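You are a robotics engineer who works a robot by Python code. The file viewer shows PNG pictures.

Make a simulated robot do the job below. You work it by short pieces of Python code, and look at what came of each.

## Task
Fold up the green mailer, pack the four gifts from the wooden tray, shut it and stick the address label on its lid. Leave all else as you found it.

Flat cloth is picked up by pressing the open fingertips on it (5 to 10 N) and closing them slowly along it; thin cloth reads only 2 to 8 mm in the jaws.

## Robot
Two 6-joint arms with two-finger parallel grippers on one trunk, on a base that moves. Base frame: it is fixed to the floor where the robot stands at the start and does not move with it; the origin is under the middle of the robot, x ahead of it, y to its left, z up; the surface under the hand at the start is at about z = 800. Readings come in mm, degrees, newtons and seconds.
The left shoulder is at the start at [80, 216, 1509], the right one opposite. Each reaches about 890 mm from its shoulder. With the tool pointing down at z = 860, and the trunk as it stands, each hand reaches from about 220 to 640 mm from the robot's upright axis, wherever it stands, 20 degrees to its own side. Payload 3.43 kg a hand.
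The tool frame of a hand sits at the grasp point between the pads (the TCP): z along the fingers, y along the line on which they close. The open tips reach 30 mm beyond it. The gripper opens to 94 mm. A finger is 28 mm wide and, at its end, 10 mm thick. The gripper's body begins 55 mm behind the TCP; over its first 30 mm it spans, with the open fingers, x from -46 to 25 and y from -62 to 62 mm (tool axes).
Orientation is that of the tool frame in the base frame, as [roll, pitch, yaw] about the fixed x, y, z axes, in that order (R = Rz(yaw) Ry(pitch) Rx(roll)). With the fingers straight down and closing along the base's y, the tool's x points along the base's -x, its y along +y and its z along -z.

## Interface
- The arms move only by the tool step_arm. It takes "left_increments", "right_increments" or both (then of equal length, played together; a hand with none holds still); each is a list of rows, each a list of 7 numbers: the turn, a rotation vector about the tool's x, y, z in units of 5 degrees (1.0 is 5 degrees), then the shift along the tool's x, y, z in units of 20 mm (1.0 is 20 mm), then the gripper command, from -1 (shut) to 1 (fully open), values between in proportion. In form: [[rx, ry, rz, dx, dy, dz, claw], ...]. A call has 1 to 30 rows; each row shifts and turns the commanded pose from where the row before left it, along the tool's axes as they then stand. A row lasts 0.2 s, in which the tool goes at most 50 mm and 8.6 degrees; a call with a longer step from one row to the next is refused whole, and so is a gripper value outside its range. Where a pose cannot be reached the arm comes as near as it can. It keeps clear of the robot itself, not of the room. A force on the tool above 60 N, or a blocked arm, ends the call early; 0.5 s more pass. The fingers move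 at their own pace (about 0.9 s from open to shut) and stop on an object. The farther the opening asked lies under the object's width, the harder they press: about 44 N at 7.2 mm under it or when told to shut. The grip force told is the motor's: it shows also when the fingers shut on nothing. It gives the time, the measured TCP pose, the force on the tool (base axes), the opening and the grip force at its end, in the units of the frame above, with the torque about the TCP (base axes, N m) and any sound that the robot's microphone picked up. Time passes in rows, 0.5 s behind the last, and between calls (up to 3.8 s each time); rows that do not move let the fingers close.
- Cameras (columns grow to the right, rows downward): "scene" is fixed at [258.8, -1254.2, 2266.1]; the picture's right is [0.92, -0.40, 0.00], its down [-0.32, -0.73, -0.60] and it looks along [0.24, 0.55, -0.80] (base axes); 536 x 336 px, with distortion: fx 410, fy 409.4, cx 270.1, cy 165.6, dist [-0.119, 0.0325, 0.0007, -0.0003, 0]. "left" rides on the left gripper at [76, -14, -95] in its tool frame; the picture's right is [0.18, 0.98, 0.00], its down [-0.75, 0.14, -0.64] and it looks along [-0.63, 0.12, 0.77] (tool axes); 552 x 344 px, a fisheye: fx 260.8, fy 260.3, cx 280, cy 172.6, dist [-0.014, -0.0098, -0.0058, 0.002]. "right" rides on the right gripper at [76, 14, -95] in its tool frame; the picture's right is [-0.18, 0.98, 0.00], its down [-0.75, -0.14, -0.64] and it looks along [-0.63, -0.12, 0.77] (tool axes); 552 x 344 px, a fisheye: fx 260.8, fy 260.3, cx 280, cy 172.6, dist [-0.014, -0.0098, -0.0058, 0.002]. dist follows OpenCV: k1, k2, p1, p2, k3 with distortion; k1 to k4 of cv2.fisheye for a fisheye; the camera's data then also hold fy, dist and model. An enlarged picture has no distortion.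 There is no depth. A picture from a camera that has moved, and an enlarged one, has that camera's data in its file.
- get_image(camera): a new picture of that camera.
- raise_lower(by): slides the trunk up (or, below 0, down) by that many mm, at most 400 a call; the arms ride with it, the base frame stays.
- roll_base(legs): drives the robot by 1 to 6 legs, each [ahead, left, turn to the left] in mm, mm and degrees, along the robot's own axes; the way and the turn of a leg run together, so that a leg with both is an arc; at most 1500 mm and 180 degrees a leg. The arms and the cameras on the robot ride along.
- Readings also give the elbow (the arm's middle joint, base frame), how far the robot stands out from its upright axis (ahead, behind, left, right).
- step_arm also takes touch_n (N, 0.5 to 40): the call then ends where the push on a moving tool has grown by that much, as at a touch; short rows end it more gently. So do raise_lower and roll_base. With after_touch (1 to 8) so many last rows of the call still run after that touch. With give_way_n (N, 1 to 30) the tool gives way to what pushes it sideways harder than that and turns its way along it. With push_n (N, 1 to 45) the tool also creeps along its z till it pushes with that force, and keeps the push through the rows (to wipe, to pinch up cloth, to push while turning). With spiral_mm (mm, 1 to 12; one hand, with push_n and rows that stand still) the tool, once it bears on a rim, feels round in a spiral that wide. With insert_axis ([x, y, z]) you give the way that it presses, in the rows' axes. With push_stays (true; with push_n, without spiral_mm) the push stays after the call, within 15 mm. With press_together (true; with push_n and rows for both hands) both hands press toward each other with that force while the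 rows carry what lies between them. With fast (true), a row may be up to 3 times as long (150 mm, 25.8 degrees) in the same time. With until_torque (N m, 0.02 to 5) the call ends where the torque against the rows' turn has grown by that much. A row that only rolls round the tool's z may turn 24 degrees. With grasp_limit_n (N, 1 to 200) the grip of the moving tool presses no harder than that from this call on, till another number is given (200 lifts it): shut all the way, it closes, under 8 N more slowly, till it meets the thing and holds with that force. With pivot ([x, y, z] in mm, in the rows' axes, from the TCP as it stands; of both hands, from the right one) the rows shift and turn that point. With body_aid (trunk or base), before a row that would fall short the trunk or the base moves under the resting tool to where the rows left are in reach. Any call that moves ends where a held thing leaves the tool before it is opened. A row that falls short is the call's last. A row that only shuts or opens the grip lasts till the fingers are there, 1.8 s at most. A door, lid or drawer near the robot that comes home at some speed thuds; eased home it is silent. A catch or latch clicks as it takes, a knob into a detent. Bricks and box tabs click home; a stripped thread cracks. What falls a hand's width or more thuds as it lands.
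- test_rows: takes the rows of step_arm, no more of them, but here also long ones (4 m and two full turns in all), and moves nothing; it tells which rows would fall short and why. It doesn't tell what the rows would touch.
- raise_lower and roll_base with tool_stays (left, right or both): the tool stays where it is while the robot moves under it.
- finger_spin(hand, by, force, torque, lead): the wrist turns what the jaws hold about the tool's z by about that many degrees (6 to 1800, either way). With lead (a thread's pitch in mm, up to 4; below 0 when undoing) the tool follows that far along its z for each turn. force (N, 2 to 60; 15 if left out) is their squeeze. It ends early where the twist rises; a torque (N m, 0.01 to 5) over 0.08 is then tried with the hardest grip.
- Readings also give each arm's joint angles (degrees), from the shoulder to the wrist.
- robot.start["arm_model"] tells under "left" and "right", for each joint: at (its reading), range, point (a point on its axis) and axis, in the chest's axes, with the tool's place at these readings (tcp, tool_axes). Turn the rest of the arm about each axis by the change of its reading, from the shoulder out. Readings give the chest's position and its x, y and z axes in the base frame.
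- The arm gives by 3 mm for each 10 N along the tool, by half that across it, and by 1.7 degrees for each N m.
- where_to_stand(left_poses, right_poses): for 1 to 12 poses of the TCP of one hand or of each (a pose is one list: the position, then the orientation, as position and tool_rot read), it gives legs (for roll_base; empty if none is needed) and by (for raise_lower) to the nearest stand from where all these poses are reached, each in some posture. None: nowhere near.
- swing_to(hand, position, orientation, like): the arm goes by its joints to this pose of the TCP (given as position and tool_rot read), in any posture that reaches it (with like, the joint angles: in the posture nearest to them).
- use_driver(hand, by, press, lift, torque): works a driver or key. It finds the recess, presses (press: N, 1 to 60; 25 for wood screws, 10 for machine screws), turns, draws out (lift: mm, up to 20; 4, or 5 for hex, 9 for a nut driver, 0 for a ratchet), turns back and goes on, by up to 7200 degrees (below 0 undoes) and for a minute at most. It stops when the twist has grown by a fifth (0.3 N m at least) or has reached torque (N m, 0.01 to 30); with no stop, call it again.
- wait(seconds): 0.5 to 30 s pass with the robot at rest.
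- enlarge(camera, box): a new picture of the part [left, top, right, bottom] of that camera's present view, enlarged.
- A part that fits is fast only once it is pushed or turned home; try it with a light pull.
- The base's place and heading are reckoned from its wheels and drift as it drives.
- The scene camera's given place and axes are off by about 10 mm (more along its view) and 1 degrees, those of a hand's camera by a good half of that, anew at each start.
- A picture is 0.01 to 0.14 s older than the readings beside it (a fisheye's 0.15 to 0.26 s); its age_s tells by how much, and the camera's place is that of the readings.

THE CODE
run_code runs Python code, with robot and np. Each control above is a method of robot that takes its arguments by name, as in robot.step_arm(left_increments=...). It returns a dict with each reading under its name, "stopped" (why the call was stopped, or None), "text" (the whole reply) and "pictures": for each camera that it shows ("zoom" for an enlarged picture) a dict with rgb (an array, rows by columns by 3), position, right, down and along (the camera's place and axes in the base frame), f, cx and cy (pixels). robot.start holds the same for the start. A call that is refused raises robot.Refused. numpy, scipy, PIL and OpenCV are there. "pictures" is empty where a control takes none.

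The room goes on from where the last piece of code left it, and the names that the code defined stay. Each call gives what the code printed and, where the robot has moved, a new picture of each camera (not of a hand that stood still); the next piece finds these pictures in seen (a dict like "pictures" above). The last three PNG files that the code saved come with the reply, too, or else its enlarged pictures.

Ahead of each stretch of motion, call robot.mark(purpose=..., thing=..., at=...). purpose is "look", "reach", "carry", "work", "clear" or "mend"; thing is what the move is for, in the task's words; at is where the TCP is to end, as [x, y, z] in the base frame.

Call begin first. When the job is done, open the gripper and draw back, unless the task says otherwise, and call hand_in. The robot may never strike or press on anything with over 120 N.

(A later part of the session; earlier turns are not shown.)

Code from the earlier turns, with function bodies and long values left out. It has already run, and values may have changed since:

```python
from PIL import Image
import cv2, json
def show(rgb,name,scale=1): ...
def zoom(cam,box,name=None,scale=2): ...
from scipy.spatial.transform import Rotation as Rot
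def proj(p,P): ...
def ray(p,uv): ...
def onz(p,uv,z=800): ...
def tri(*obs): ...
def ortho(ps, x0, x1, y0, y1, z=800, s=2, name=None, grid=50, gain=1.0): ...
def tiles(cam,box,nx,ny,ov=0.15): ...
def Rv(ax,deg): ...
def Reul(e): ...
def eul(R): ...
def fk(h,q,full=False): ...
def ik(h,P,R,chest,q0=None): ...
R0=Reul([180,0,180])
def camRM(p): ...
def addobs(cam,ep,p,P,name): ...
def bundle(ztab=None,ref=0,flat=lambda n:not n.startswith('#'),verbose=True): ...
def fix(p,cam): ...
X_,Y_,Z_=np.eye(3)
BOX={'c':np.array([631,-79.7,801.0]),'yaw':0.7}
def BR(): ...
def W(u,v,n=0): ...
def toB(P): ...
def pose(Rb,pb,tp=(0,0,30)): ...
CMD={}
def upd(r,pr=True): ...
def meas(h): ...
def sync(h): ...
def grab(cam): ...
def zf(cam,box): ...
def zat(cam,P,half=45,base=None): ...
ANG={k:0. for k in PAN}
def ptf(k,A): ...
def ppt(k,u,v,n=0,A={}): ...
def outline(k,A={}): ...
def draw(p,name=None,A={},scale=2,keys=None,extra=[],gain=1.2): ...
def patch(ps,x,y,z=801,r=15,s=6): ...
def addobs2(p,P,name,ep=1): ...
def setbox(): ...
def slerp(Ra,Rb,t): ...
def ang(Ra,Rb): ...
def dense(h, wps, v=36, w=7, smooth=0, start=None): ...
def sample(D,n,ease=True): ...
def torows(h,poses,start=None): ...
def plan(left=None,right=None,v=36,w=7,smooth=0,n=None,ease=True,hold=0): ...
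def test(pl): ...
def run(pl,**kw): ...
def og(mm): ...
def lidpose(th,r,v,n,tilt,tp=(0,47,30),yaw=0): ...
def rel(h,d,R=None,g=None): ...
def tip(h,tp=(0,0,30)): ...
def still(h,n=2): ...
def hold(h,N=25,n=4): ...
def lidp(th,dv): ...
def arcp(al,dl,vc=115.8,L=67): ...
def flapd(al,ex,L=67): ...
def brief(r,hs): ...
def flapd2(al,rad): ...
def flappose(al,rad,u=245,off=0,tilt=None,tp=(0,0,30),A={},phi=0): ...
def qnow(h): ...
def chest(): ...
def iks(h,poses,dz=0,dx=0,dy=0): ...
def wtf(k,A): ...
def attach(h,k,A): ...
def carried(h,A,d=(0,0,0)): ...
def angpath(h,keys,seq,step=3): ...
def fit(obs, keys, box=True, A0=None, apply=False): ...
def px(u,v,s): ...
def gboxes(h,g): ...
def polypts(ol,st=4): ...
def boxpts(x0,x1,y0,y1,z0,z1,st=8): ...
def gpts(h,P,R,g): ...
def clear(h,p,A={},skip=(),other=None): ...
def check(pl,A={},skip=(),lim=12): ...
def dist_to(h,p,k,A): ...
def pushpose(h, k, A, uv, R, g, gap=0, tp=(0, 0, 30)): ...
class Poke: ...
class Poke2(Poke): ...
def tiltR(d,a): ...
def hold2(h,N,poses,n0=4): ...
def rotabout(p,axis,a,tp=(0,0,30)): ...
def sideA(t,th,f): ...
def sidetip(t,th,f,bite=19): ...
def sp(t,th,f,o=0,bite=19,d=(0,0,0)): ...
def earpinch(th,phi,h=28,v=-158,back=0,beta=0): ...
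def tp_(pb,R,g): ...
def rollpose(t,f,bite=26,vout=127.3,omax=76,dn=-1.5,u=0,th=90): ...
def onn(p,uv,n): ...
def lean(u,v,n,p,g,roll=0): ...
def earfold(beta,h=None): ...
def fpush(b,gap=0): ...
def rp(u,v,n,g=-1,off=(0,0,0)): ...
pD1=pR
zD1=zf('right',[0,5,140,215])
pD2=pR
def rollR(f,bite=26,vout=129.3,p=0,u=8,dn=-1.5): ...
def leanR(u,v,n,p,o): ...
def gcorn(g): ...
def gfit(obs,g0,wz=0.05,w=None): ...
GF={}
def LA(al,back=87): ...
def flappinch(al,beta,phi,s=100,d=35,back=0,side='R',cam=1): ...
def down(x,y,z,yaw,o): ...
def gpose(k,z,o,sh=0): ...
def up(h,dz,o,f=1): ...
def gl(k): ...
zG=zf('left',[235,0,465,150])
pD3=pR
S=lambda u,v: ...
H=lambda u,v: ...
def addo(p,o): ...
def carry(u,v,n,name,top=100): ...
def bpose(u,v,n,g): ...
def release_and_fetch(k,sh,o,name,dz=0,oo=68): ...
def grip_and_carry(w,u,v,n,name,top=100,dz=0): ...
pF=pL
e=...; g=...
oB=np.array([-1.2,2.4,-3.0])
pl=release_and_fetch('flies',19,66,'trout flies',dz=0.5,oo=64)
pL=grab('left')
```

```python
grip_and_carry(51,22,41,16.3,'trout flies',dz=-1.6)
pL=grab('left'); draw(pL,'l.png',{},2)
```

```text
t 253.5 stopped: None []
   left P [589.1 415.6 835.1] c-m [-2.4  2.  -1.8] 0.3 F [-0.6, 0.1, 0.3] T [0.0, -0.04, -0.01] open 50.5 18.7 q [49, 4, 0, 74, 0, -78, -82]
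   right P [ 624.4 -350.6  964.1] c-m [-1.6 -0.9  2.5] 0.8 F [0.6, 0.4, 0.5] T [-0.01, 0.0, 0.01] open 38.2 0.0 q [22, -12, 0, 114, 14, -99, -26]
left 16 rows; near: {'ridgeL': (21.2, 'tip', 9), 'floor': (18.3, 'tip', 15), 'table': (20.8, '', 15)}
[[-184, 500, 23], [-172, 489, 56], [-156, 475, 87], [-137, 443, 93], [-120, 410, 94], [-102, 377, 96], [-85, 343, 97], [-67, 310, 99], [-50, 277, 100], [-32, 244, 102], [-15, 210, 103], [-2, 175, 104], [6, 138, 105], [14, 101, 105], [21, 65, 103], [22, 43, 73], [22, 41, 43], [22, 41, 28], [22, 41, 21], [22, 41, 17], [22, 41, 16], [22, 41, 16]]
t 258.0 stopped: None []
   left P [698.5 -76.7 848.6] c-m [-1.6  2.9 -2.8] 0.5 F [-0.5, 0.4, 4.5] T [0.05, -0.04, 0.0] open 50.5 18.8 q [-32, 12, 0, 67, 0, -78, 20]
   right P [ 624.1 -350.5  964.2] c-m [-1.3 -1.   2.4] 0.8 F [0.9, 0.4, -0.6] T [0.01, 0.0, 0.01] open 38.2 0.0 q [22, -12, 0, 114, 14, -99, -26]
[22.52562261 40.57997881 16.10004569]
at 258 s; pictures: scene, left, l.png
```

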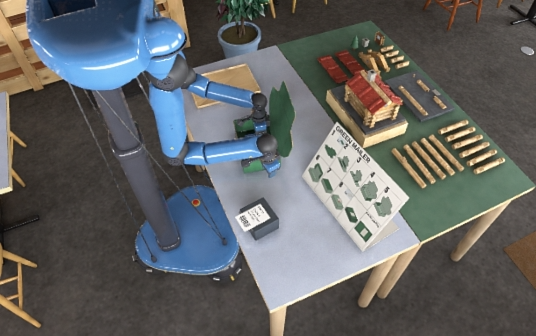

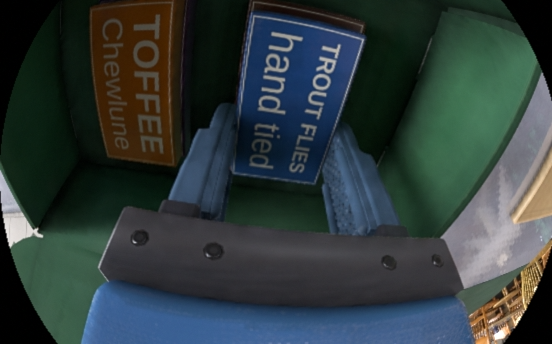

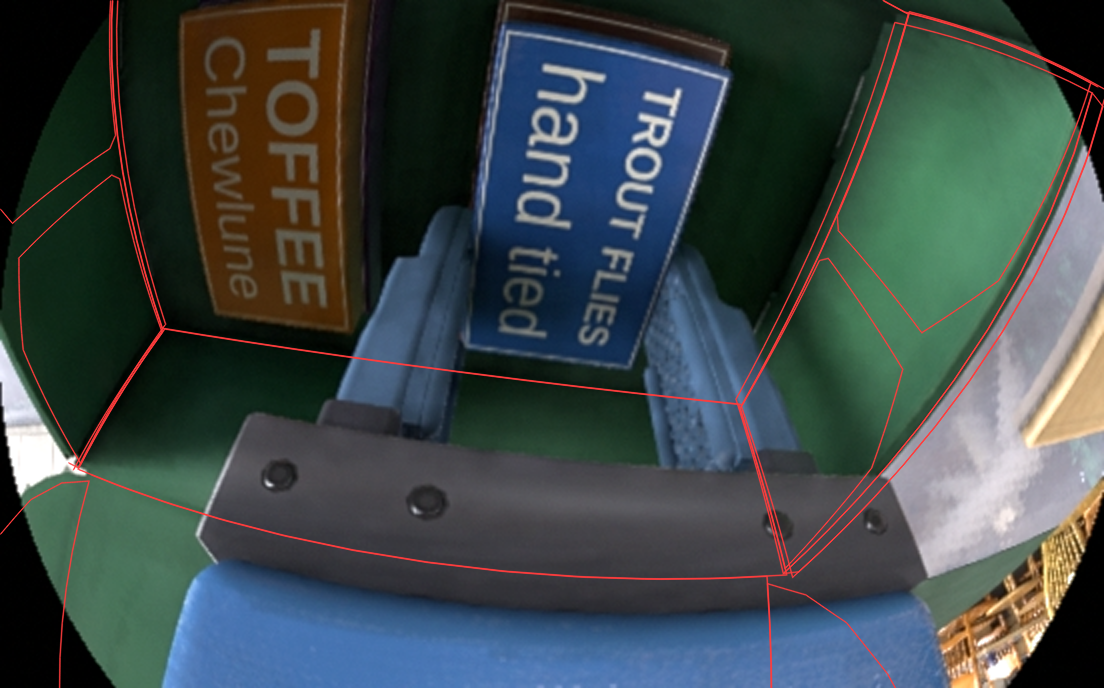

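```python
BK=88
def LA(al,back=None): back=BK if back is None else back; return {'back':back,'lid':180-back-al}
RtL=BR()@Rv(X_,-28)@Rv(Z_,-90)@R0; print((BR().T@RtL).round(2))
def tuckpush(al,tau,gap=0,v=-25,r=50,R=None):
    A=LA(al); A['tuck']=tau; return pushpose('left','tuck',A,(314.1+r,v),RtL if R is None else R,-1,gap)
for al,tau in ((100,0),(97,20),(95,40),(95,60),(95,80),(95,106)):
    p=tuckpush(al,tau); A=LA(al); A['tuck']=tau; print(al,tau,toB(p[0]+p[1]@[0,0,30]).round(),clear('left',p,A,skip=('hand',))[:3])
seq=[(102,0),(95,0),(95,20),(93,40),(90,60),(87,80),(84,100),(75,100),(65,100),(52,100)]
def keyposes(phi=55):
    Rr=[flappinch(104,0,phi,back=60)]+[flappinch(a,b,phi) for a,b in seq]+[flappinch(52,100,phi,back=40),flappinch(52,96,phi,back=75)]
    Ll=[tuckpush(100,0,20),tuckpush(95,50),tuckpush(95,106),flappinch(95,0,phi,back=60,side='L')]+[flappinch(a,b,phi,side='L') for a,b in seq[1:]]+[flappinch(52,100,phi,back=40,side='L'),flappinch(52,96,phi,back=75,side='L')]
    return Ll,Rr
Ll,Rr=keyposes()
for d in ((0,0,0),(-80,0,0),(-80,0,-60),(-120,0,-80),(-100,40,-80),(-150,0,-130)):
    print(d)
    for h,ps,q in (('left',Ll,[-20,20,70,-30,-90,100]),('right',Rr,[25,14,72,53,-107,-88])):
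        out=[]
        for p in ps:
            q,e,mg=ik(h,p[0],p[1],chest()+d,q); out.append((round(e),round(mg)))
        print('  ',h,out,np.round(q))
```

```text
[[-0.    1.    0.  ]
 [ 0.88  0.   -0.47]
 [-0.47  0.   -0.88]]
100 0 [142. -25. 277.] [(0.0, 'tuck', 'finger'), (41.7, 'lid', 'tip'), (97.5, 'dustR', 'tip')]
97 20 [106. -25. 285.] [(0.0, 'tuck', 'tip'), (44.5, 'lid', 'tip'), (100.0, 'dustR', 'tip')]
95 40 [ 81. -25. 284.] [(0.0, 'tuck', 'tip'), (42.6, 'lid', 'tip'), (98.7, 'dustR', 'tip')]
95 60 [ 64. -25. 274.] [(0.0, 'tuck', 'tip'), (39.3, 'lid', 'tip'), (95.3, 'dustR', 'tip')]
95 80 [ 51. -25. 258.] [(0.0, 'tuck', 'tip'), (37.6, 'lid', 'tip'), (91.0, 'dustR', 'tip')]
95 106 [ 45. -25. 235.] [(0.0, 'tuck', 'tip'), (37.8, 'lid', 'finger'), (75.9, 'dustL', 'cam')]
(0, 0, 0)
   left [(256, 0), (284, 0), (267, 0), (203, 0), (197, 0), (206, 0), (202, 0), (192, 0), (185, 0), (201, 0), (177, 0), (150, 0), (117, 0), (119, 0), (107, 0)] [  -8.    4.    2.  164. -101.  172.]
   right [(1, 0), (0, 8), (0, 10), (0, 23), (0, 36), (0, 31), (0, 32), (0, 39), (0, 42), (0, 40), (0, 29), (0, 18), (0, 10)] [ -91.  -17.   69.  -81. -105.  132.]
(-80, 0, 0)
   left [(148, 0), (176, 0), (178, 0), (249, 0), (249, 0), (242, 0), (188, 0), (172, 0), (165, 0), (184, 0), (162, 0), (138, 0), (109, 0), (112, 0), (101, 0)] [ -8.  11.   2. 164. -93. 172.]
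   right [(0, 8), (0, 15), (0, 16), (0, 28), (0, 46), (0, 39), (0, 39), (0, 46), (0, 50), (0, 51), (0, 37), (0, 36), (0, 31)] [-64. -15.  67. -98. -84. 132.]
(-80, 0, -60)
   left [(262, 0), (291, 0), (278, 0), (225, 0), (219, 0), (226, 0), (220, 0), (209, 0), (202, 0), (216, 0), (193, 0), (166, 0), (131, 0), (136, 0), (129, 0)] [ -8.  13.   2. 164. -99. 172.]
   right [(0, 1), (0, 8), (0, 9), (0, 22), (0, 36), (0, 28), (0, 28), (0, 35), (0, 40), (0, 47), (0, 48), (0, 38), (0, 33)] [-64. -21.  86. -97. -82. 120.]
(-120, 0, -80)
   left [(148, 0), (172, 0), (177, 0), (249, 0), (251, 0), (248, 0), (240, 0), (233, 0), (200, 0), (214, 0), (193, 0), (167, 0), (133, 0), (139, 0), (133, 0)] [ -8.  17.   2. 164. -96. 172.]
   right [(0, 3), (0, 10), (0, 11), (0, 23), (0, 39), (0, 30), (0, 29), (0, 36), (0, 40), (0, 48), (0, 53), (0, 47), (0, 43)] [ -53.  -20.   89. -100.  -72.  117.]
(-100, 40, -80)
   left [(146, 0), (170, 0), (175, 0), (253, 0), (254, 0), (250, 0), (241, 0), (236, 0), (248, 0), (223, 0), (202, 0), (177, 0), (143, 0), (149, 0), (144, 0)] [-13.  17.   2. 164. -97. 172.]
   right [(1, 0), (0, 5), (0, 7), (0, 18), (0, 34), (0, 28), (0, 26), (0, 31), (0, 35), (0, 43), (0, 47), (0, 44), (0, 40)] [ -50.  -26.   93. -102.  -70.  120.]
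(-150, 0, -130)
   left [(147, 0), (165, 0), (172, 0), (248, 0), (250, 0), (246, 0), (238, 0), (232, 0), (238, 0), (262, 0), (209, 0), (184, 0), (149, 0), (157, 0), (155, 0)] [ -8.  22.   2. 164. -97. 172.]
   right [(0, 2), (0, 8), (0, 9), (0, 19), (0, 34), (0, 28), (0, 26), (0, 33), (0, 35), (0, 41), (0, 54), (0, 51), (0, 46)] [-47. -20.  99. -99. -65. 108.]
at 258 s; pictures: none, as the robot has not moved
```

```python
for d in ((0,0,0),(-80,0,0),(-100,0,0),(-100,-60,0),(-100,-100,0),(-120,-60,-30)):
    print(d)
    for h,ps,q in (('left',Ll,[-30,20,70,30,-90,-80]),('right',Rr,[25,14,72,53,-107,-88])):
        out=[]; qs=[]
        for p in ps:
            q,e,mg=ik(h,p[0],p[1],chest()+d,q); out.append((round(e),round(mg))); qs.append(np.round(q).astype(int).tolist())
        print('  ',h,out,qs[0],qs[3],qs[-1])
```

```text
(0, 0, 0)
   left [(0, 13), (0, 6), (0, 11), (0, 5), (0, 12), (0, 22), (0, 39), (0, 40), (0, 38), (0, 42), (0, 44), (0, 45), (0, 30), (0, 33), (0, 34)] [-22, 33, 76, 28, -102, -72] [12, 28, 59, 51, -110, -103] [-73, -23, 73, -108, -74, 137]
   right [(1, 0), (0, 8), (0, 10), (0, 23), (0, 36), (0, 31), (0, 32), (0, 39), (0, 42), (0, 40), (0, 29), (0, 18), (0, 10)] [31, 16, 76, 53, -115, -88] [28, -6, 99, 53, -92, -81] [-91, -17, 69, -81, -105, 132]
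(-80, 0, 0)
   left [(0, 23), (0, 10), (0, 14), (7, 10), (9, 10), (37, 0), (88, 0), (133, 0), (155, 0), (167, 0), (146, 0), (122, 0), (92, 0), (98, 0), (91, 0)] [-19, 48, 48, 28, -92, -80] [10, 53, 12, 48, -94, -118] [-7, 12, 2, 164, -91, -172]
   right [(0, 8), (0, 15), (0, 16), (0, 28), (0, 46), (0, 39), (0, 39), (0, 46), (0, 50), (0, 51), (0, 37), (0, 36), (0, 31)] [27, 30, 54, 52, -107, -92] [22, 6, 86, 53, -87, -79] [-64, -15, 67, -98, -84, 132]
(-100, 0, 0)
   left [(0, 28), (0, 12), (0, 16), (19, 10), (20, 10), (26, 0), (77, 0), (123, 0), (148, 0), (160, 0), (140, 0), (117, 0), (89, 0), (94, 0), (88, 0)] [-19, 54, 36, 28, -87, -84] [10, 54, 12, 48, -91, -117] [-7, 13, 2, 164, -89, -172]
   right [(0, 11), (0, 17), (0, 18), (0, 30), (0, 48), (0, 41), (0, 41), (0, 48), (0, 53), (0, 53), (0, 36), (0, 38), (0, 35)] [26, 34, 47, 52, -104, -94] [21, 9, 82, 53, -85, -79] [-58, -13, 66, -102, -80, 132]
(-100, -60, 0)
   left [(0, 21), (0, 7), (0, 11), (27, 10), (25, 10), (20, 0), (71, 0), (117, 0), (148, 0), (156, 0), (133, 0), (106, 0), (70, 0), (75, 0), (69, 0)] [-13, 49, 47, 28, -94, -86] [15, 55, 12, 45, -94, -120] [0, 12, 2, 164, -91, -172]
   right [(0, 13), (0, 21), (0, 22), (0, 36), (0, 47), (0, 42), (0, 44), (0, 52), (0, 53), (0, 50), (0, 38), (0, 33), (0, 30)] [20, 29, 56, 54, -102, -87] [13, 6, 86, 52, -79, -74] [-66, -5, 59, -97, -85, 130]
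(-100, -100, 0)
   left [(0, 18), (0, 5), (0, 8), (34, 10), (31, 10), (13, 0), (64, 0), (111, 0), (144, 0), (153, 0), (129, 0), (100, 0), (59, 0), (64, 0), (62, 0)] [-10, 46, 51, 28, -97, -88] [19, 55, 12, 43, -95, -122] [6, 12, 2, 164, -92, -172]
   right [(0, 16), (0, 24), (0, 26), (0, 40), (0, 47), (0, 43), (0, 47), (0, 48), (0, 49), (0, 45), (0, 35), (0, 29), (0, 27)] [15, 26, 61, 55, -99, -83] [7, 5, 87, 51, -75, -70] [-69, 1, 52, -95, -88, 131]
(-120, -60, -30)
   left [(0, 21), (0, 5), (0, 8), (29, 10), (26, 10), (20, 0), (73, 0), (122, 0), (158, 0), (167, 0), (145, 0), (118, 0), (81, 0), (88, 0), (84, 0)] [-13, 54, 41, 28, -94, -86] [15, 58, 12, 46, -95, -118] [0, 15, 2, 164, -92, -172]
   right [(0, 12), (0, 19), (0, 20), (0, 33), (0, 45), (0, 39), (0, 41), (0, 50), (0, 54), (0, 52), (0, 44), (0, 37), (0, 34)] [19, 32, 57, 55, -103, -84] [13, 9, 88, 51, -82, -69] [-62, -8, 69, -98, -81, 124]
at 258 s; pictures: none, as the robot has not moved
```

```python
def tst(Ll,Rr,d):
    d=np.array(d,float); pl={'left':[(p[0]-d,p[1],0) for p in Ll],'right':[(p[0]-d,p[1],0) for p in Rr]}
    r=robot.test_rows(**{h+'_increments':torows(h,p) for h,p in pl.items()}); print(d,r['text'][:600])
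def both(phi=55,aend=52,bend=100):
    seq=[(95,0),(95,20),(93,40),(90,60),(87,80),(84,bend),(75,bend),(65,bend),(aend,bend)]
    L_=[bpose(10,41,130,0),tuckpush(100,0,20),tuckpush(95,106),flappinch(95,0,phi,back=60,side='L')]+[flappinch(a,b,phi,side='L') for a,b in seq]+[flappinch(aend,bend,phi,back=30,side='L'),flappinch(aend,bend-6,phi,back=60,side='L')]
    R_=[flappinch(104,0,phi,back=60),flappinch(102,0,phi),flappinch(95,0,phi),flappinch(95,0,phi)]+[flappinch(a,b,phi) for a,b in seq]+[flappinch(aend,bend,phi,back=30),flappinch(aend,bend-6,phi,back=60)]
    return L_,R_
for d in ((0,0,0),(-30,0,0),(-50,0,-10),(-50,30,-10),(-65,30,-20)): tst(*both(),d)
```

```text
[0. 0. 0.] left hand would fall short: row 15 (row 15: the arm would meet the robot's body; short by 11.0 mm and 2.0 degrees; no clear posture reaches the last pose from here; it does with the base -71.0 mm ahead and 71.0 to the left; it does with the tool turned by [1.0, -1.0, -15.0] degrees about the base axes; with body_aid the robot looks for a place from which the rows are in reach)
right hand would fall short: row 13, 14, 15 (row 13: the arm would meet the robot's body; short by 8.0 mm and 3.0 degrees; no clear posture reaches the last pose from here; it does with the base 0.0 mm ahead and 100.0 to
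[-30.   0.   0.] right hand would fall short: row 14, 15 (row 14: the arm would meet the robot's body; short by 8.0 mm and 0.0 degrees; no clear posture reaches the last pose from here; it does with the base 0.0 mm ahead and 100.0 to the left; it does with the tool turned by [4.0, 20.0, 22.0] degrees about the base axes; with body_aid the robot looks for a place from which the rows are in reach)
[-50.   0. -10.] right hand would fall short: row 15 (row 15: the arm would meet the robot's body; short by 18.0 mm and 3.0 degrees; no clear posture reaches the last pose from here; it does with the base 0.0 mm ahead and 100.0 to the left; it does with the tool turned by [2.0, 10.0, 11.0] degrees about the base axes; with body_aid the robot looks for a place from which the rows are in reach)
[-50.  30. -10.] every row is in reach
[-65.  30. -20.] every row is in reach
at 258 s; pictures: scene
```

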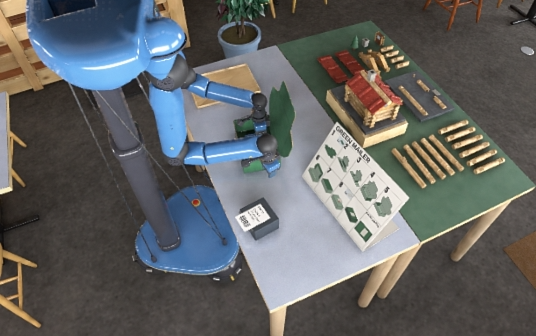

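```python
zDs=zf('scene',[228,192,288,244]); show(zDs['rgb'],'z1.png',2.0)
z=zf('scene',[315,170,395,255]); show(z['rgb'],'z2.png',2.2)
z=zf('right',[50,190,200,344]); show(z['rgb'][::-1,::-1].copy(),'z3.png',2.0)
```

```text
at 258 s; pictures: z1.png, z2.png, z3.png
```

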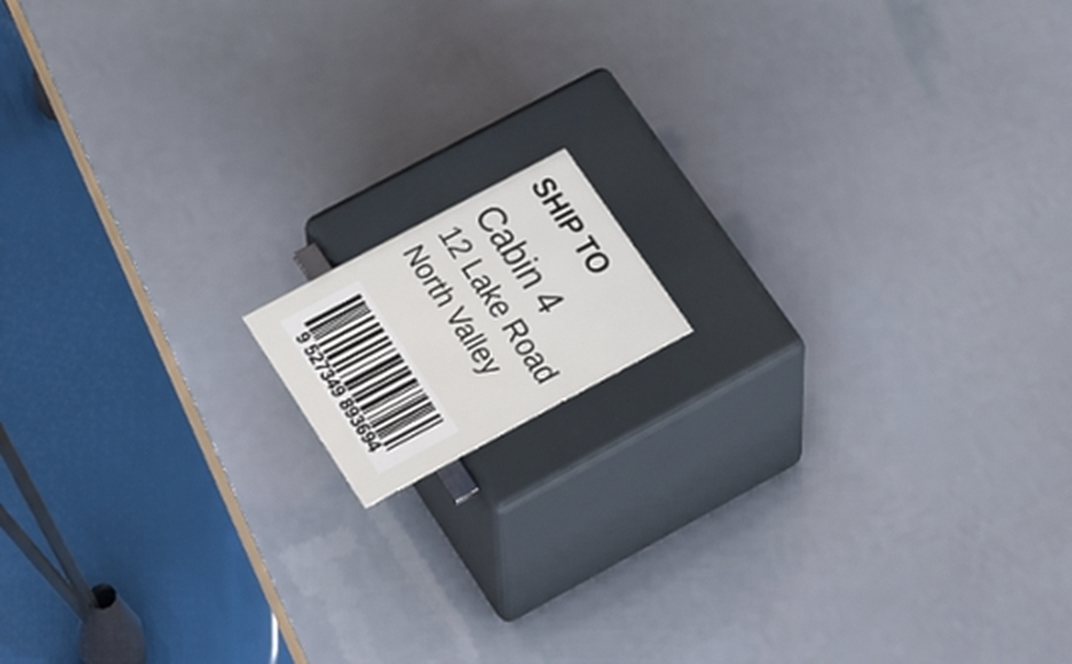

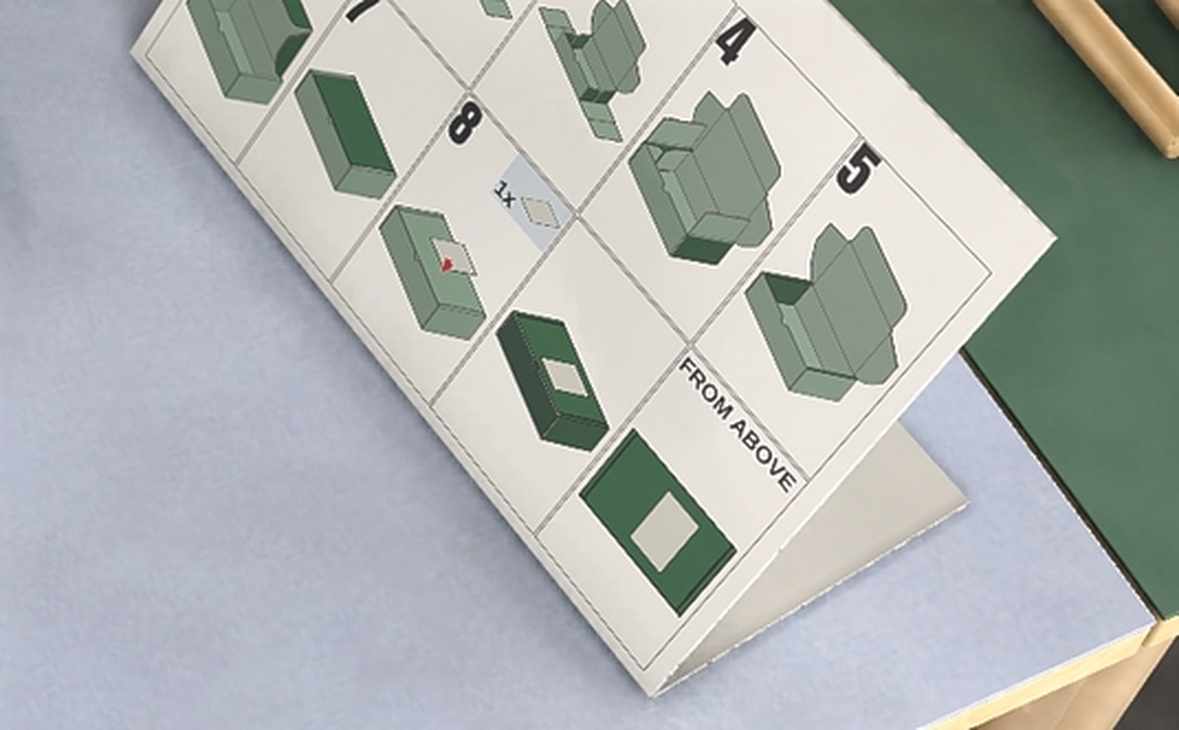

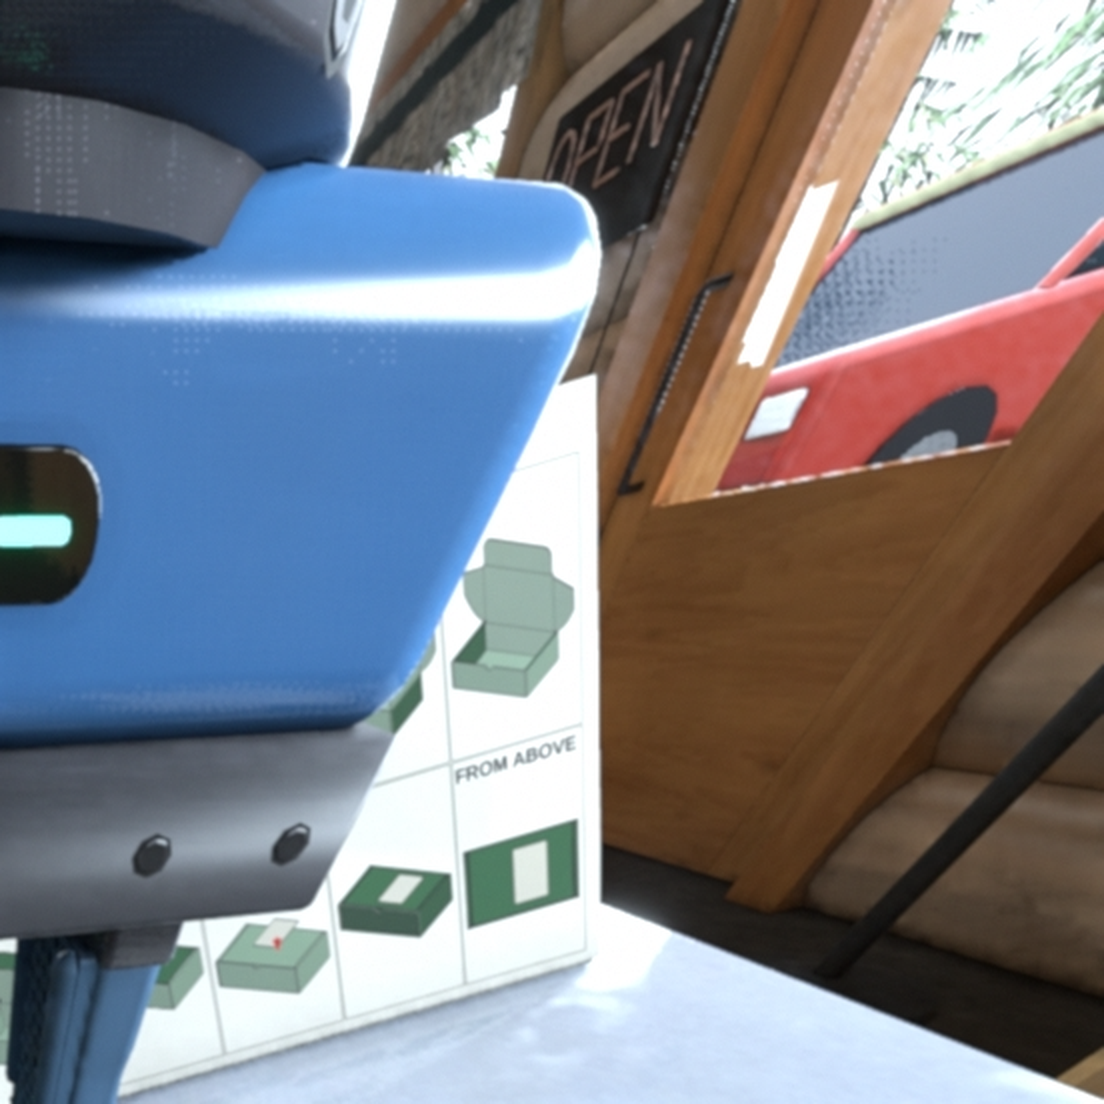

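```python
Hm=cv2.getPerspectiveTransform(np.float32([(633,430),(736,551),(681,616),(580,495)]),np.float32([(81.5,125),(81.5,-125),(-81.5,-125),(-81.5,125)]))
print(cv2.perspectiveTransform(np.float32([[(668,492),(698,527),(661,572),(631,538)]]),Hm)[0].round(1))
a=tri((zDs,H(566,148)),(pD1,H(254,233)),(pD3,H(233,61)),(pD2,H(174,255))); b=tri((zDs,H(693,332)),(pD1,H(137,363)),(pD3,H(88,161)),(pD2,H(98,363)))
print(a,b); zl_=(a[0][2]+b[0][2])/2
LB=np.array([onz(zDs,H(*q),zl_) for q in((566,148),(693,332),(365,508),(243,318))]); print(LB.round(1),np.linalg.norm(LB-np.roll(LB,1,0),axis=1).round(1))
print('plate',[onz(zDs,H(*q),zl_-1).round(1) for q in((294,252),(314,243),(457,501),(478,490))])
print('body',[onz(zDs,H(*q),zl_-2).round(1) for q in((307,217),(603,68),(804,340),(497,502))])
d=LB[0]+LB[1]-LB[2]-LB[3]; print('yaw',np.degrees(np.arctan2(d[1],d[0])))
show(zD1['rgb'],'z1.png',1.8)
```

```text
[[ 55.2  17.6]
 [ 55.6 -54.9]
 [-56.2 -55.7]
 [-58.5  16.3]]
(array([ 551.29907713, -436.00498985,  875.01207299]), [1.1, 0.9, 1.9, 1.1]) (array([ 561.67916753, -510.94272533,  875.02879168]), [0.4, 1.4, 1.1, 1.3])
[[ 552.4 -435.4  875. ]
 [ 562.  -510.7  875. ]
 [ 450.  -525.7  875. ]
 [ 439.9 -451.1  875. ]] [113.6  76.  113.   75.2]
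plate [array([ 462.4, -435.3,  874. ]), array([ 469.1, -434.8,  874. ]), array([ 475.7, -534. ,  874. ]), array([ 482.8, -533.2,  874. ])]
body [array([ 470.7, -424.8,  873. ]), array([ 574.8, -411.9,  873. ]), array([ 591.9, -525.8,  873. ]), array([ 486.6, -538.6,  873. ])]
yaw 7.787292080491149
at 258 s; pictures: z1.png
```

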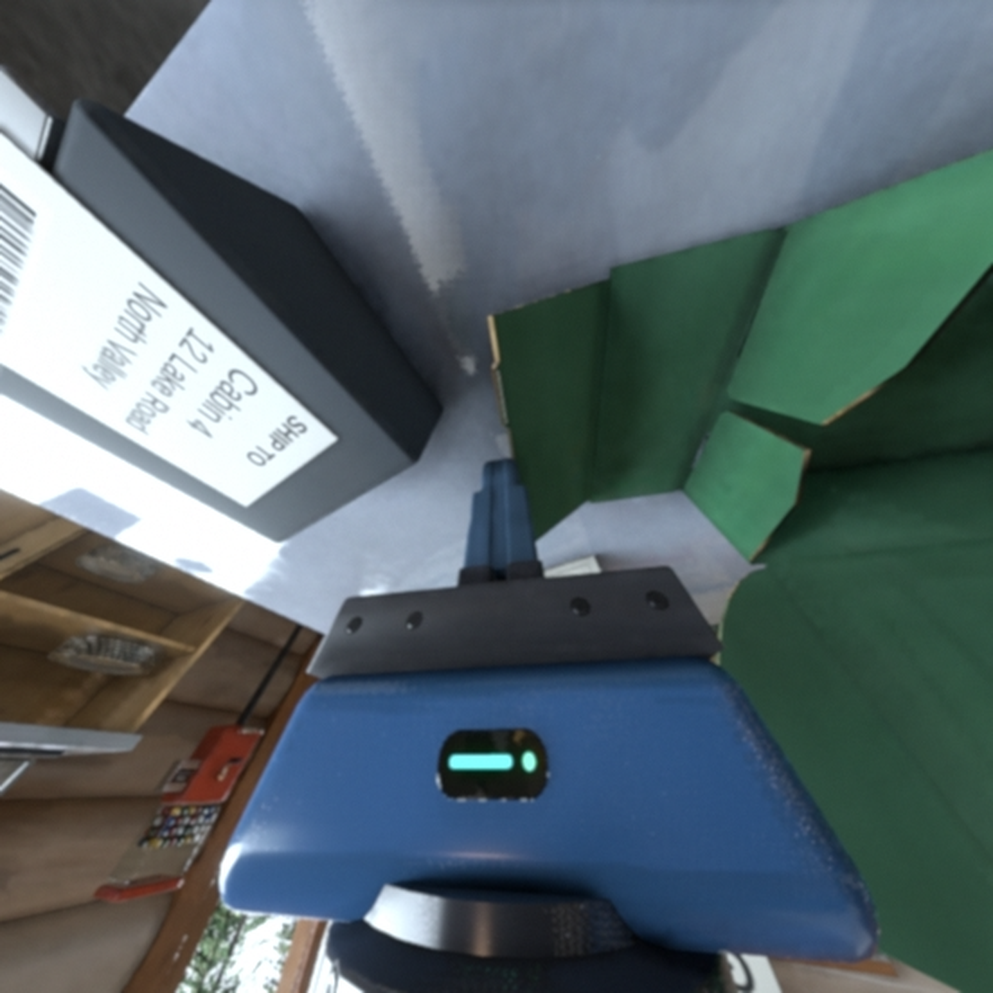

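```python
def horiz(T,yaw,pitch,cam=-1):
    z=np.array([1.,0,0]); x=np.array([0,cam*1.,0]); R=Rv(Z_,yaw)@Rv(Y_,pitch)@np.c_[x,np.cross(z,x),z]; return (np.asarray(T,float)-R@[0,0,30],R)
def emu(p,d):
    c=chest(); Rr_=Rv(Z_,-d[3]); b=np.array([c[0],c[1],0]); return (Rr_@(p[0]-b-np.array(d[:3],float))+b,Rr_@p[1],0)
def tst(Ll,Rr,d):
    n=max(len(Ll),len(Rr)); Ll=Ll+[Ll[-1]]*(n-len(Ll)); Rr=Rr+[Rr[-1]]*(n-len(Rr))
    pl={'left':[emu(p,d) for p in Ll],'right':[emu(p,d) for p in Rr]}
    r=robot.test_rows(**{h+'_increments':torows(h,p) for h,p in pl.items()}); print(d,[l[:150] for l in r['text'].split('\n')])
yb=BOX['yaw']
def rest():
    L_=[flappinch(52,94,55,back=60,side='L'),lean(-20,140,170,45,0)[:2],lean(30,50,160,15,0)[:2],lean(10,50,115,10,0)[:2],lean(0,50,80,0,0)[:2]]
    R_=[flappinch(52,94,55,back=60),horiz(W(-90,-70,170),yb+15,30),horiz(W(-70,-50,140),yb+15,30),horiz(W(-65,-50,110),yb+15,25),horiz(W(-120,-200,130),yb+15,15),horiz((425,-491,885),7.8,3),horiz((465,-485.7,875),7.8,0),horiz((455,-487,915),7.8,0),horiz(W(-40,-18,110),yb,15),horiz(W(-36,-18,92),yb,10),horiz(W(-70,-18,95),yb,10)]
    return L_,R_
for d in ((-65,30,-20,0),(-70,10,-20,-10),(-100,0,-30,-12),(-100,20,-30,-15),(-130,20,-30,-20)):
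    tst(*both(),d)
    L_,R_=both(); L2_,R2_=rest()
    tst([L_[i] for i in (0,3,8,12)]+L2_,[R_[i] for i in (0,3,8,12)]+R2_,d)
```

```text
(-65, 30, -20, 0) ['every row is in reach']
(-65, 30, -20, 0) ["right hand would fall short: row 9, 10, 11, 12, 13, 15 (row 9: the arm can't take that pose from this posture; short by 47.0 mm and 2.0 degrees; no cl"]
(-70, 10, -20, -10) ['every row is in reach']
(-70, 10, -20, -10) ['right hand would fall short: row 9, 10, 11, 12, 13, 15 (row 9: joint 4 at its end (1 is at the shoulder); short by 14.0 mm and 1.0 degrees; no clear p']
(-100, 0, -30, -12) ['every row is in reach']
(-100, 0, -30, -12) ["left hand would fall short: row 4 (row 4: the arm can't take that pose from this posture; short by 42.0 mm and 20.0 degrees; another posture of the ar", 'right hand would fall short: row 10, 11, 12, 13, 15 (row 10: joint 4 at its end (1 is at the shoulder); short by 235.0 mm and 13.0 degrees; no clear p']
(-100, 20, -30, -15) ['right hand would fall short: row 1, 2 (row 1: the arm is stretched; short by 7.0 mm and 2.0 degrees; the last pose is in reach with the trunk moved by']
(-100, 20, -30, -15) ['right hand would fall short: row 1, 2, 9, 10, 11, 12, 13, 15 (row 1: the arm is stretched; short by 7.0 mm and 2.0 degrees; no clear posture reaches t']
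(-130, 20, -30, -20) ['right hand would fall short: row 1, 2, 3, 4, 5 (row 1: the arm is stretched; short by 46.0 mm and 10.0 degrees; the last pose is in reach with the tru']
(-130, 20, -30, -20) ["left hand would fall short: row 4 (row 4: the arm can't take that pose from this posture; short by 42.0 mm and 20.0 degrees; another posture of the ar", 'right hand would fall short: row 1, 2, 10, 11, 12, 13, 14, 15 (row 1: the arm is stretched; short by 46.0 mm and 10.0 degrees; no clear posture reache']
at 258 s; pictures: scene
```

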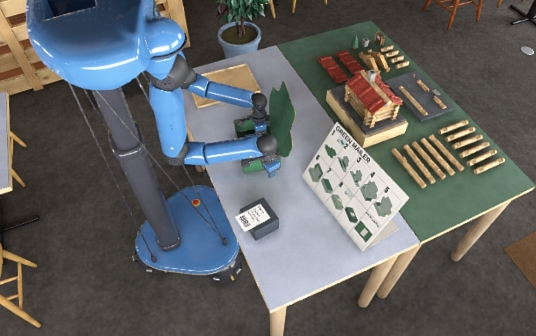

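```python
for d in ((-70,10,0,-10),(-85,10,0,-10),(-85,0,-20,-11)):
    tst(*both(),d)
    L_,R_=both(); L2_,R2_=rest()
    tst([L_[i] for i in (0,3,5,7,9,12)]+L2_,[R_[i] for i in (0,3,5,7,9,12)]+R2_[:4],d)
    q=[80,0,40,-80,80,0]; out=[]
    for p in R2_[5:]:
        e_=emu(p,d); q,e,mg=ik('right',e_[0],e_[1],chest(),q); out.append((np.round(q).astype(int).tolist(),round(e)))
    print(out)
print(robot.where_to_stand(right_poses=[list(map(float,p[0]))+list(map(float,Rot.from_matrix(p[1]).as_euler('xyz',degrees=True))) for p in R2_[5:]]))
```

```text
(-70, 10, 0, -10) ['every row is in reach']
(-70, 10, 0, -10) ['every row is in reach']
[([91, -1, 49, -105, 101, -44], 0), ([81, 2, 38, -97, 96, -50], 0), ([84, -6, 58, -97, 99, -38], 0), ([107, -59, 68, -104, 80, -81], 48), ([107, -52, 55, -103, 83, -87], 49), ([107, -53, 61, -105, 83, -83], 17)]
(-85, 10, 0, -10) ['every row is in reach']
(-85, 10, 0, -10) ['every row is in reach']
[([87, -2, 49, -102, 99, -44], 0), ([77, 2, 38, -94, 93, -50], 0), ([80, -6, 58, -95, 96, -38], 0), ([107, -58, 66, -103, 80, -83], 61), ([107, -51, 53, -102, 83, -89], 62), ([107, -53, 59, -104, 83, -85], 30)]
(-85, 0, -20, -11) ['every row is in reach']
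(-85, 0, -20, -11) ['every row is in reach']
[([85, -7, 60, -101, 100, -38], 0), ([75, -4, 51, -93, 93, -43], 0), ([78, -10, 67, -94, 96, -33], 0), ([-61, -5, 75, -84, -59, 15], 0), ([-61, -1, 63, -94, -61, 27], 0), ([-68, -4, 66, -91, -66, 26], 0)]
{'stopped': None, 'text': 'legs: [[-75.0, 75.0, 0.0]]\nby: -200.0', 'legs': [[-75.0, 75.0, 0.0]], 'by': -200.0, 'pictures': {}}
at 258 s; pictures: scene
```

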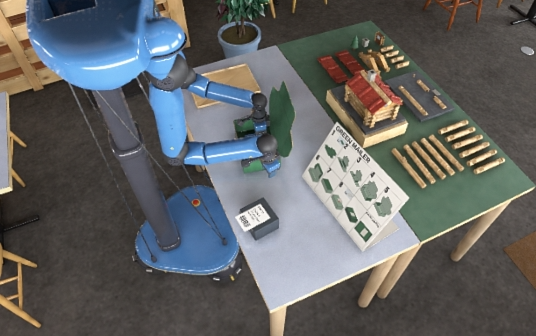

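```python
P,R=CMD['left']
first=[(P+[0,0,.7],R,og(66))]*3+[(P+[0,0,8],R,og(66))]
Rn=slerp(R,RtL,0.22); e=(W(5,35,150)-Rn@[0,0,30],Rn,og(20))
D=dense('left',[(W(18,41,100)+oB,R,og(66)),e],36,7,10,start=first[-1][:2]); ps=sample(D,6)
ps=[(p[0],p[1],og(o)) for p,o in zip(ps,(66,66,66,50,35,20))]
pl={'left':first+ps}; check(pl,{},lim=20)
robot.mark(purpose='clear',thing='gifts packed in the green mailer',at=e[0].round().tolist())
r=run(pl)
pL0=grab('left'); pR0=grab('right'); pS0=grab('scene')
robot.mark(purpose='reach',thing='lid of the green mailer: stand back for its flaps',at=e[0].round().tolist())
r=upd(robot.roll_base(legs=[[-85,10,-10]],tool_stays='both')); sync('left'); sync('right')
pL=grab('left'); pR=grab('right')
draw(pL,'l.png',{},2); draw(pR,'r.png',{},2)
```

```text
left 10 rows; near: {'floor': (14.0, 'tip', 0), 'table': (16.5, '', 0)}
t 260.9 stopped: None []
   left P [679.4 -78.6 984.3] c-m [-0.6  3.2 -2. ] 0.5 F [0.2, 0.4, 0.1] T [-0.03, 0.03, -0.03] open 46.1 0.0 q [-31, 4, 0, 101, 4, -100, 1]
   right P [ 624.4 -350.6  964.1] c-m [-1.6 -0.9  2.5] 0.8 F [0.7, -0.7, 0.0] T [-0.01, 0.0, -0.01] open 38.2 0.0 q [22, -12, 0, 114, 14, -99, -26]
t 264.3 stopped: None
left_position: [680.5, -79.0, 985.6] | left_tool_rot: [-175.9, 5.4, 148.9] | left_force: [-0.1, -0.9, -0.1] | left_wrist_torque: [0.02, 0.0, -0.01] | left_opening: 20.0 | left_grasp_force: 0.1 | left_joint angles: [-17.6, 10.7, 0.0, 92.5, 4.4, -97.9, -2.6] | right_position: [625.4, -350.9, 964.3] | right_tool_rot: [168.9, 7.9, -174.0] | right_force: [-0.2, -1.0, 0.2] | right_wrist_torque: [0.0, 0.02, -0.01] | right_opening: 38.2 | right_grasp_force: 0.0 | right_joint angles: [5.8, 6.1, 0.0, 93.9, 13.2, -96.6, -21.0] | robot x, y, heading: [182.9, -56.3, -10.3] | chest position: [183.5, -55.6, 1501.8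] | stops so far: 1, the hardest at 79 N
at 264 s; pictures: scene, left, l.png, r.png
```

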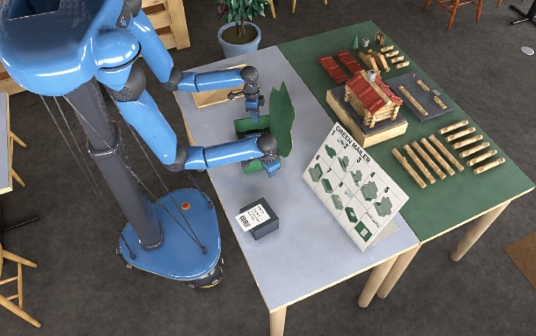

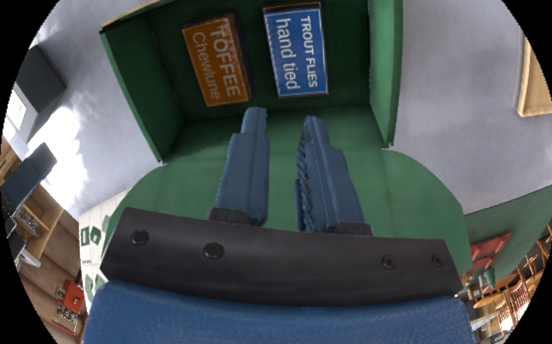

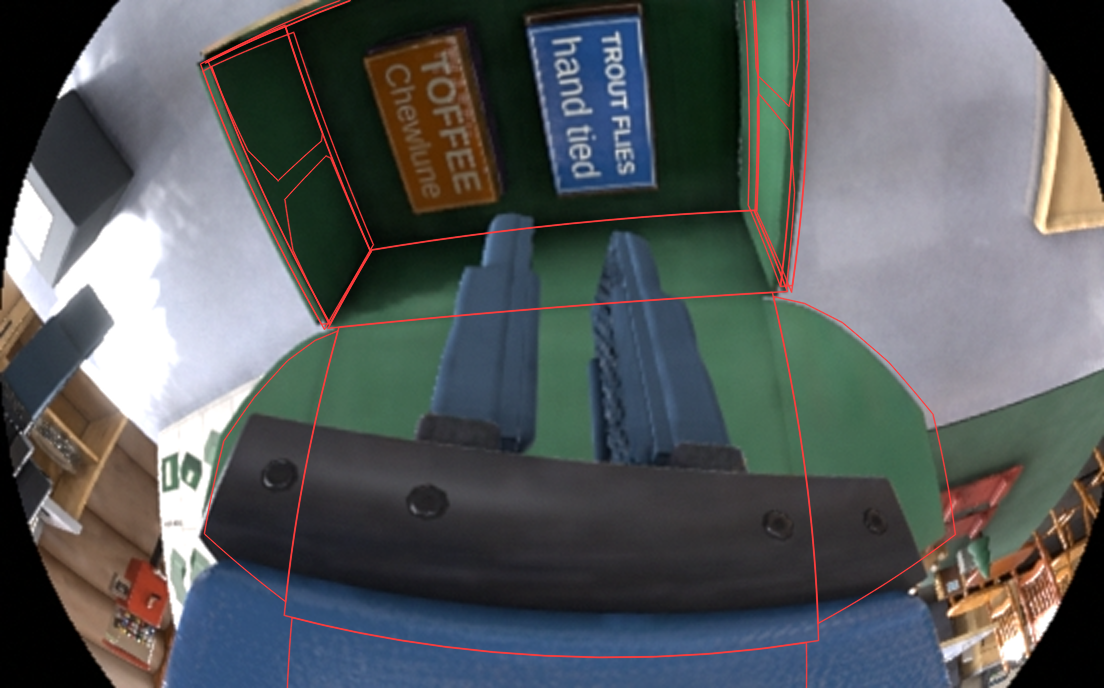

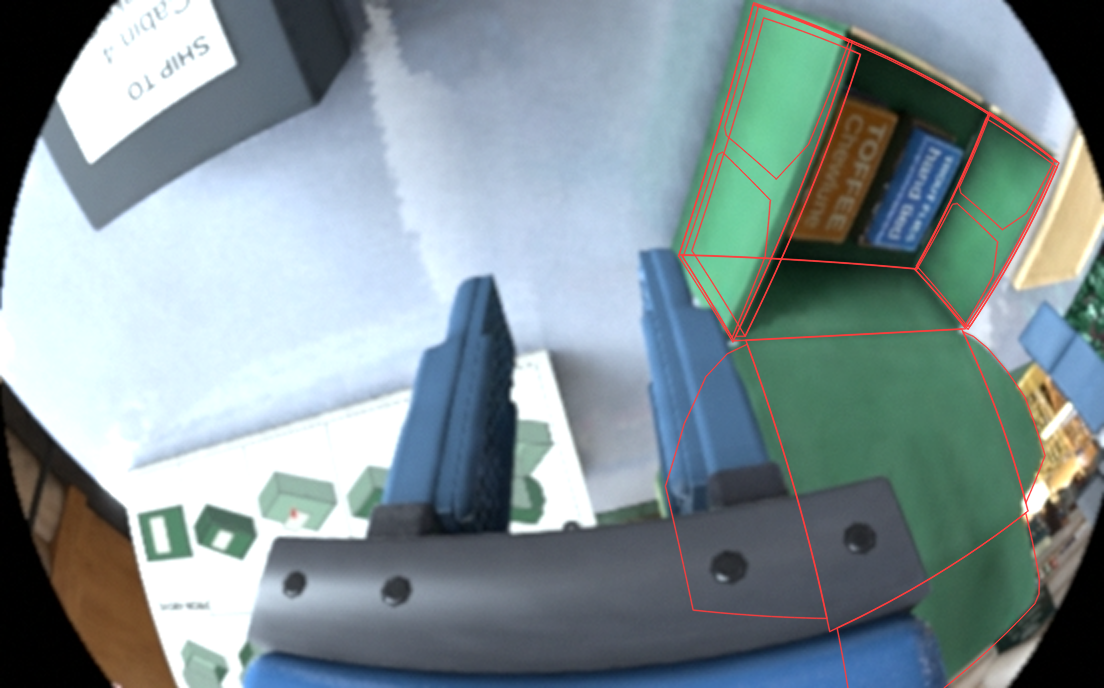

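```python
Zs=[zf('left',[150,145,190,185]),zf('left',[370,128,410,168]),zf('left',[85,10,125,50]),zf('right',[350,152,390,192]),zf('right',[462,145,502,185]),zf('right',[405,0,445,35]),zf('right',[395,295,435,335]),zf('right',[492,235,532,275]),zf('right',[325,110,365,145])]
ims=[cv2.resize(draw(z,None,{},1,gain=1.5),(414,414)) for z in Zs]
Image.fromarray(np.vstack([np.hstack(ims[i:i+3]) for i in (0,3,6)])).save('z1.png')
```

```text
at 264 s; pictures: z1.png
```

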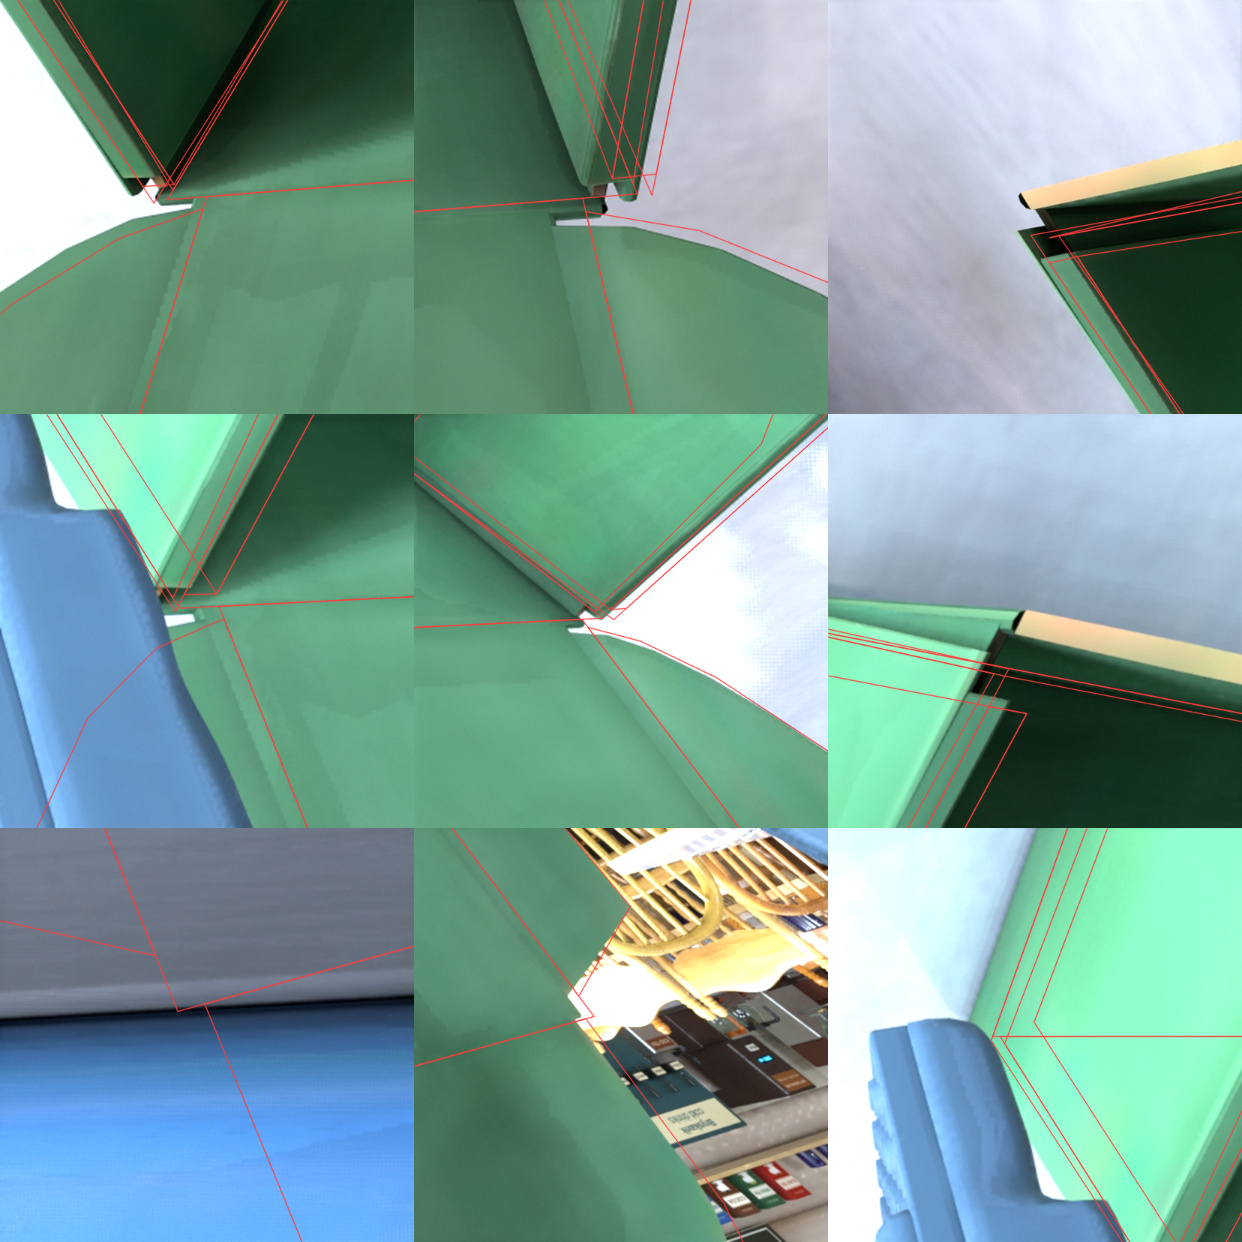

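```python
Q=lambda u,v:px(u,v,414/552)
obs=[(Zs[0],Q(191,207),'lid',(158,-113,0)),(Zs[3],Q(195,205),'lid',(158,-113,0)),(Zs[1],Q(142,223),'lid',(158,113,0)),(Zs[4],Q(154,216),'lid',(158,113,0)),
(Zs[2],Q(194,194),'front',(-156.2,-122,-2.5)),(Zs[5],Q(197,198),'front',(-156.2,-122,-2.5)),(Zs[2],Q(192,232),'outR',(-81,-201.6,-1.2)),(Zs[0],Q(135,195),'outR',(81,-201.6,-1.2)),(Zs[1],Q(216,199),'outL',(81,201.6,-1.2)),(Zs[7],Q(154,168),'lid',(307,113,0))]
A=fit(obs,['front','back','lid'],apply=True)
print(toB(tri(obs[0][:2],obs[1][:2])[0]),toB(tri(obs[2][:2],obs[3][:2])[0]),toB(tri(obs[4][:2],obs[5][:2])[0]))
BK=ANG['back']; AL0=180-BK-ANG['lid']; print(AL0)
RtL=BR()@Rv(X_,-28)@Rv(Z_,-90)@R0
PH=55
Rc=CMD['right'][1]; E0=flappinch(AL0,0,PH,back=66); E1=flappinch(AL0,0,PH)
wR=[tp_((60,-240,185),slerp(Rc,E0[1],0.6),og(36)),E0+(og(34),),E1+(og(34),)]
Lc=CMD['left'][1]; T0=tuckpush(AL0,0,12,v=-10)
print(toB(T0[0]+T0[1]@[0,0,30]))
wL=[tp_((15,35,240),slerp(Lc,RtL,0.4),-1),tp_((70,15,322),slerp(Lc,RtL,0.8),-1),tp_((150,-5,325),RtL,-1),tp_((166,-10,305),RtL,-1),T0]
pl=plan(left=wL,right=wR,smooth=12)
check(pl,{},lim=25); test(pl)
```

```text
box [ 667.8 -114.3  802.5] -12.11 angles {'front': 87.9, 'back': 87.6, 'lid': -12.5} res [0.9 2.5 0.8 0.8 1.3 0.2 1.1 1.4 1.  1.2]
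[  84.66805145 -115.06740748   76.95167852] [ 83.3666225  113.70321431  78.10094084] [ -85.33542922 -121.24683085   74.94994524]
104.89945653272248
[173.49642223 -10.         267.23013385]
left 15 rows; near: {'tuck': (8.0, 'tip', 12)}
right 15 rows; near: {'dustR': (13.7, 'finger', 13)}
15 rows: every row is in reach
at 264 s; pictures: scene
```

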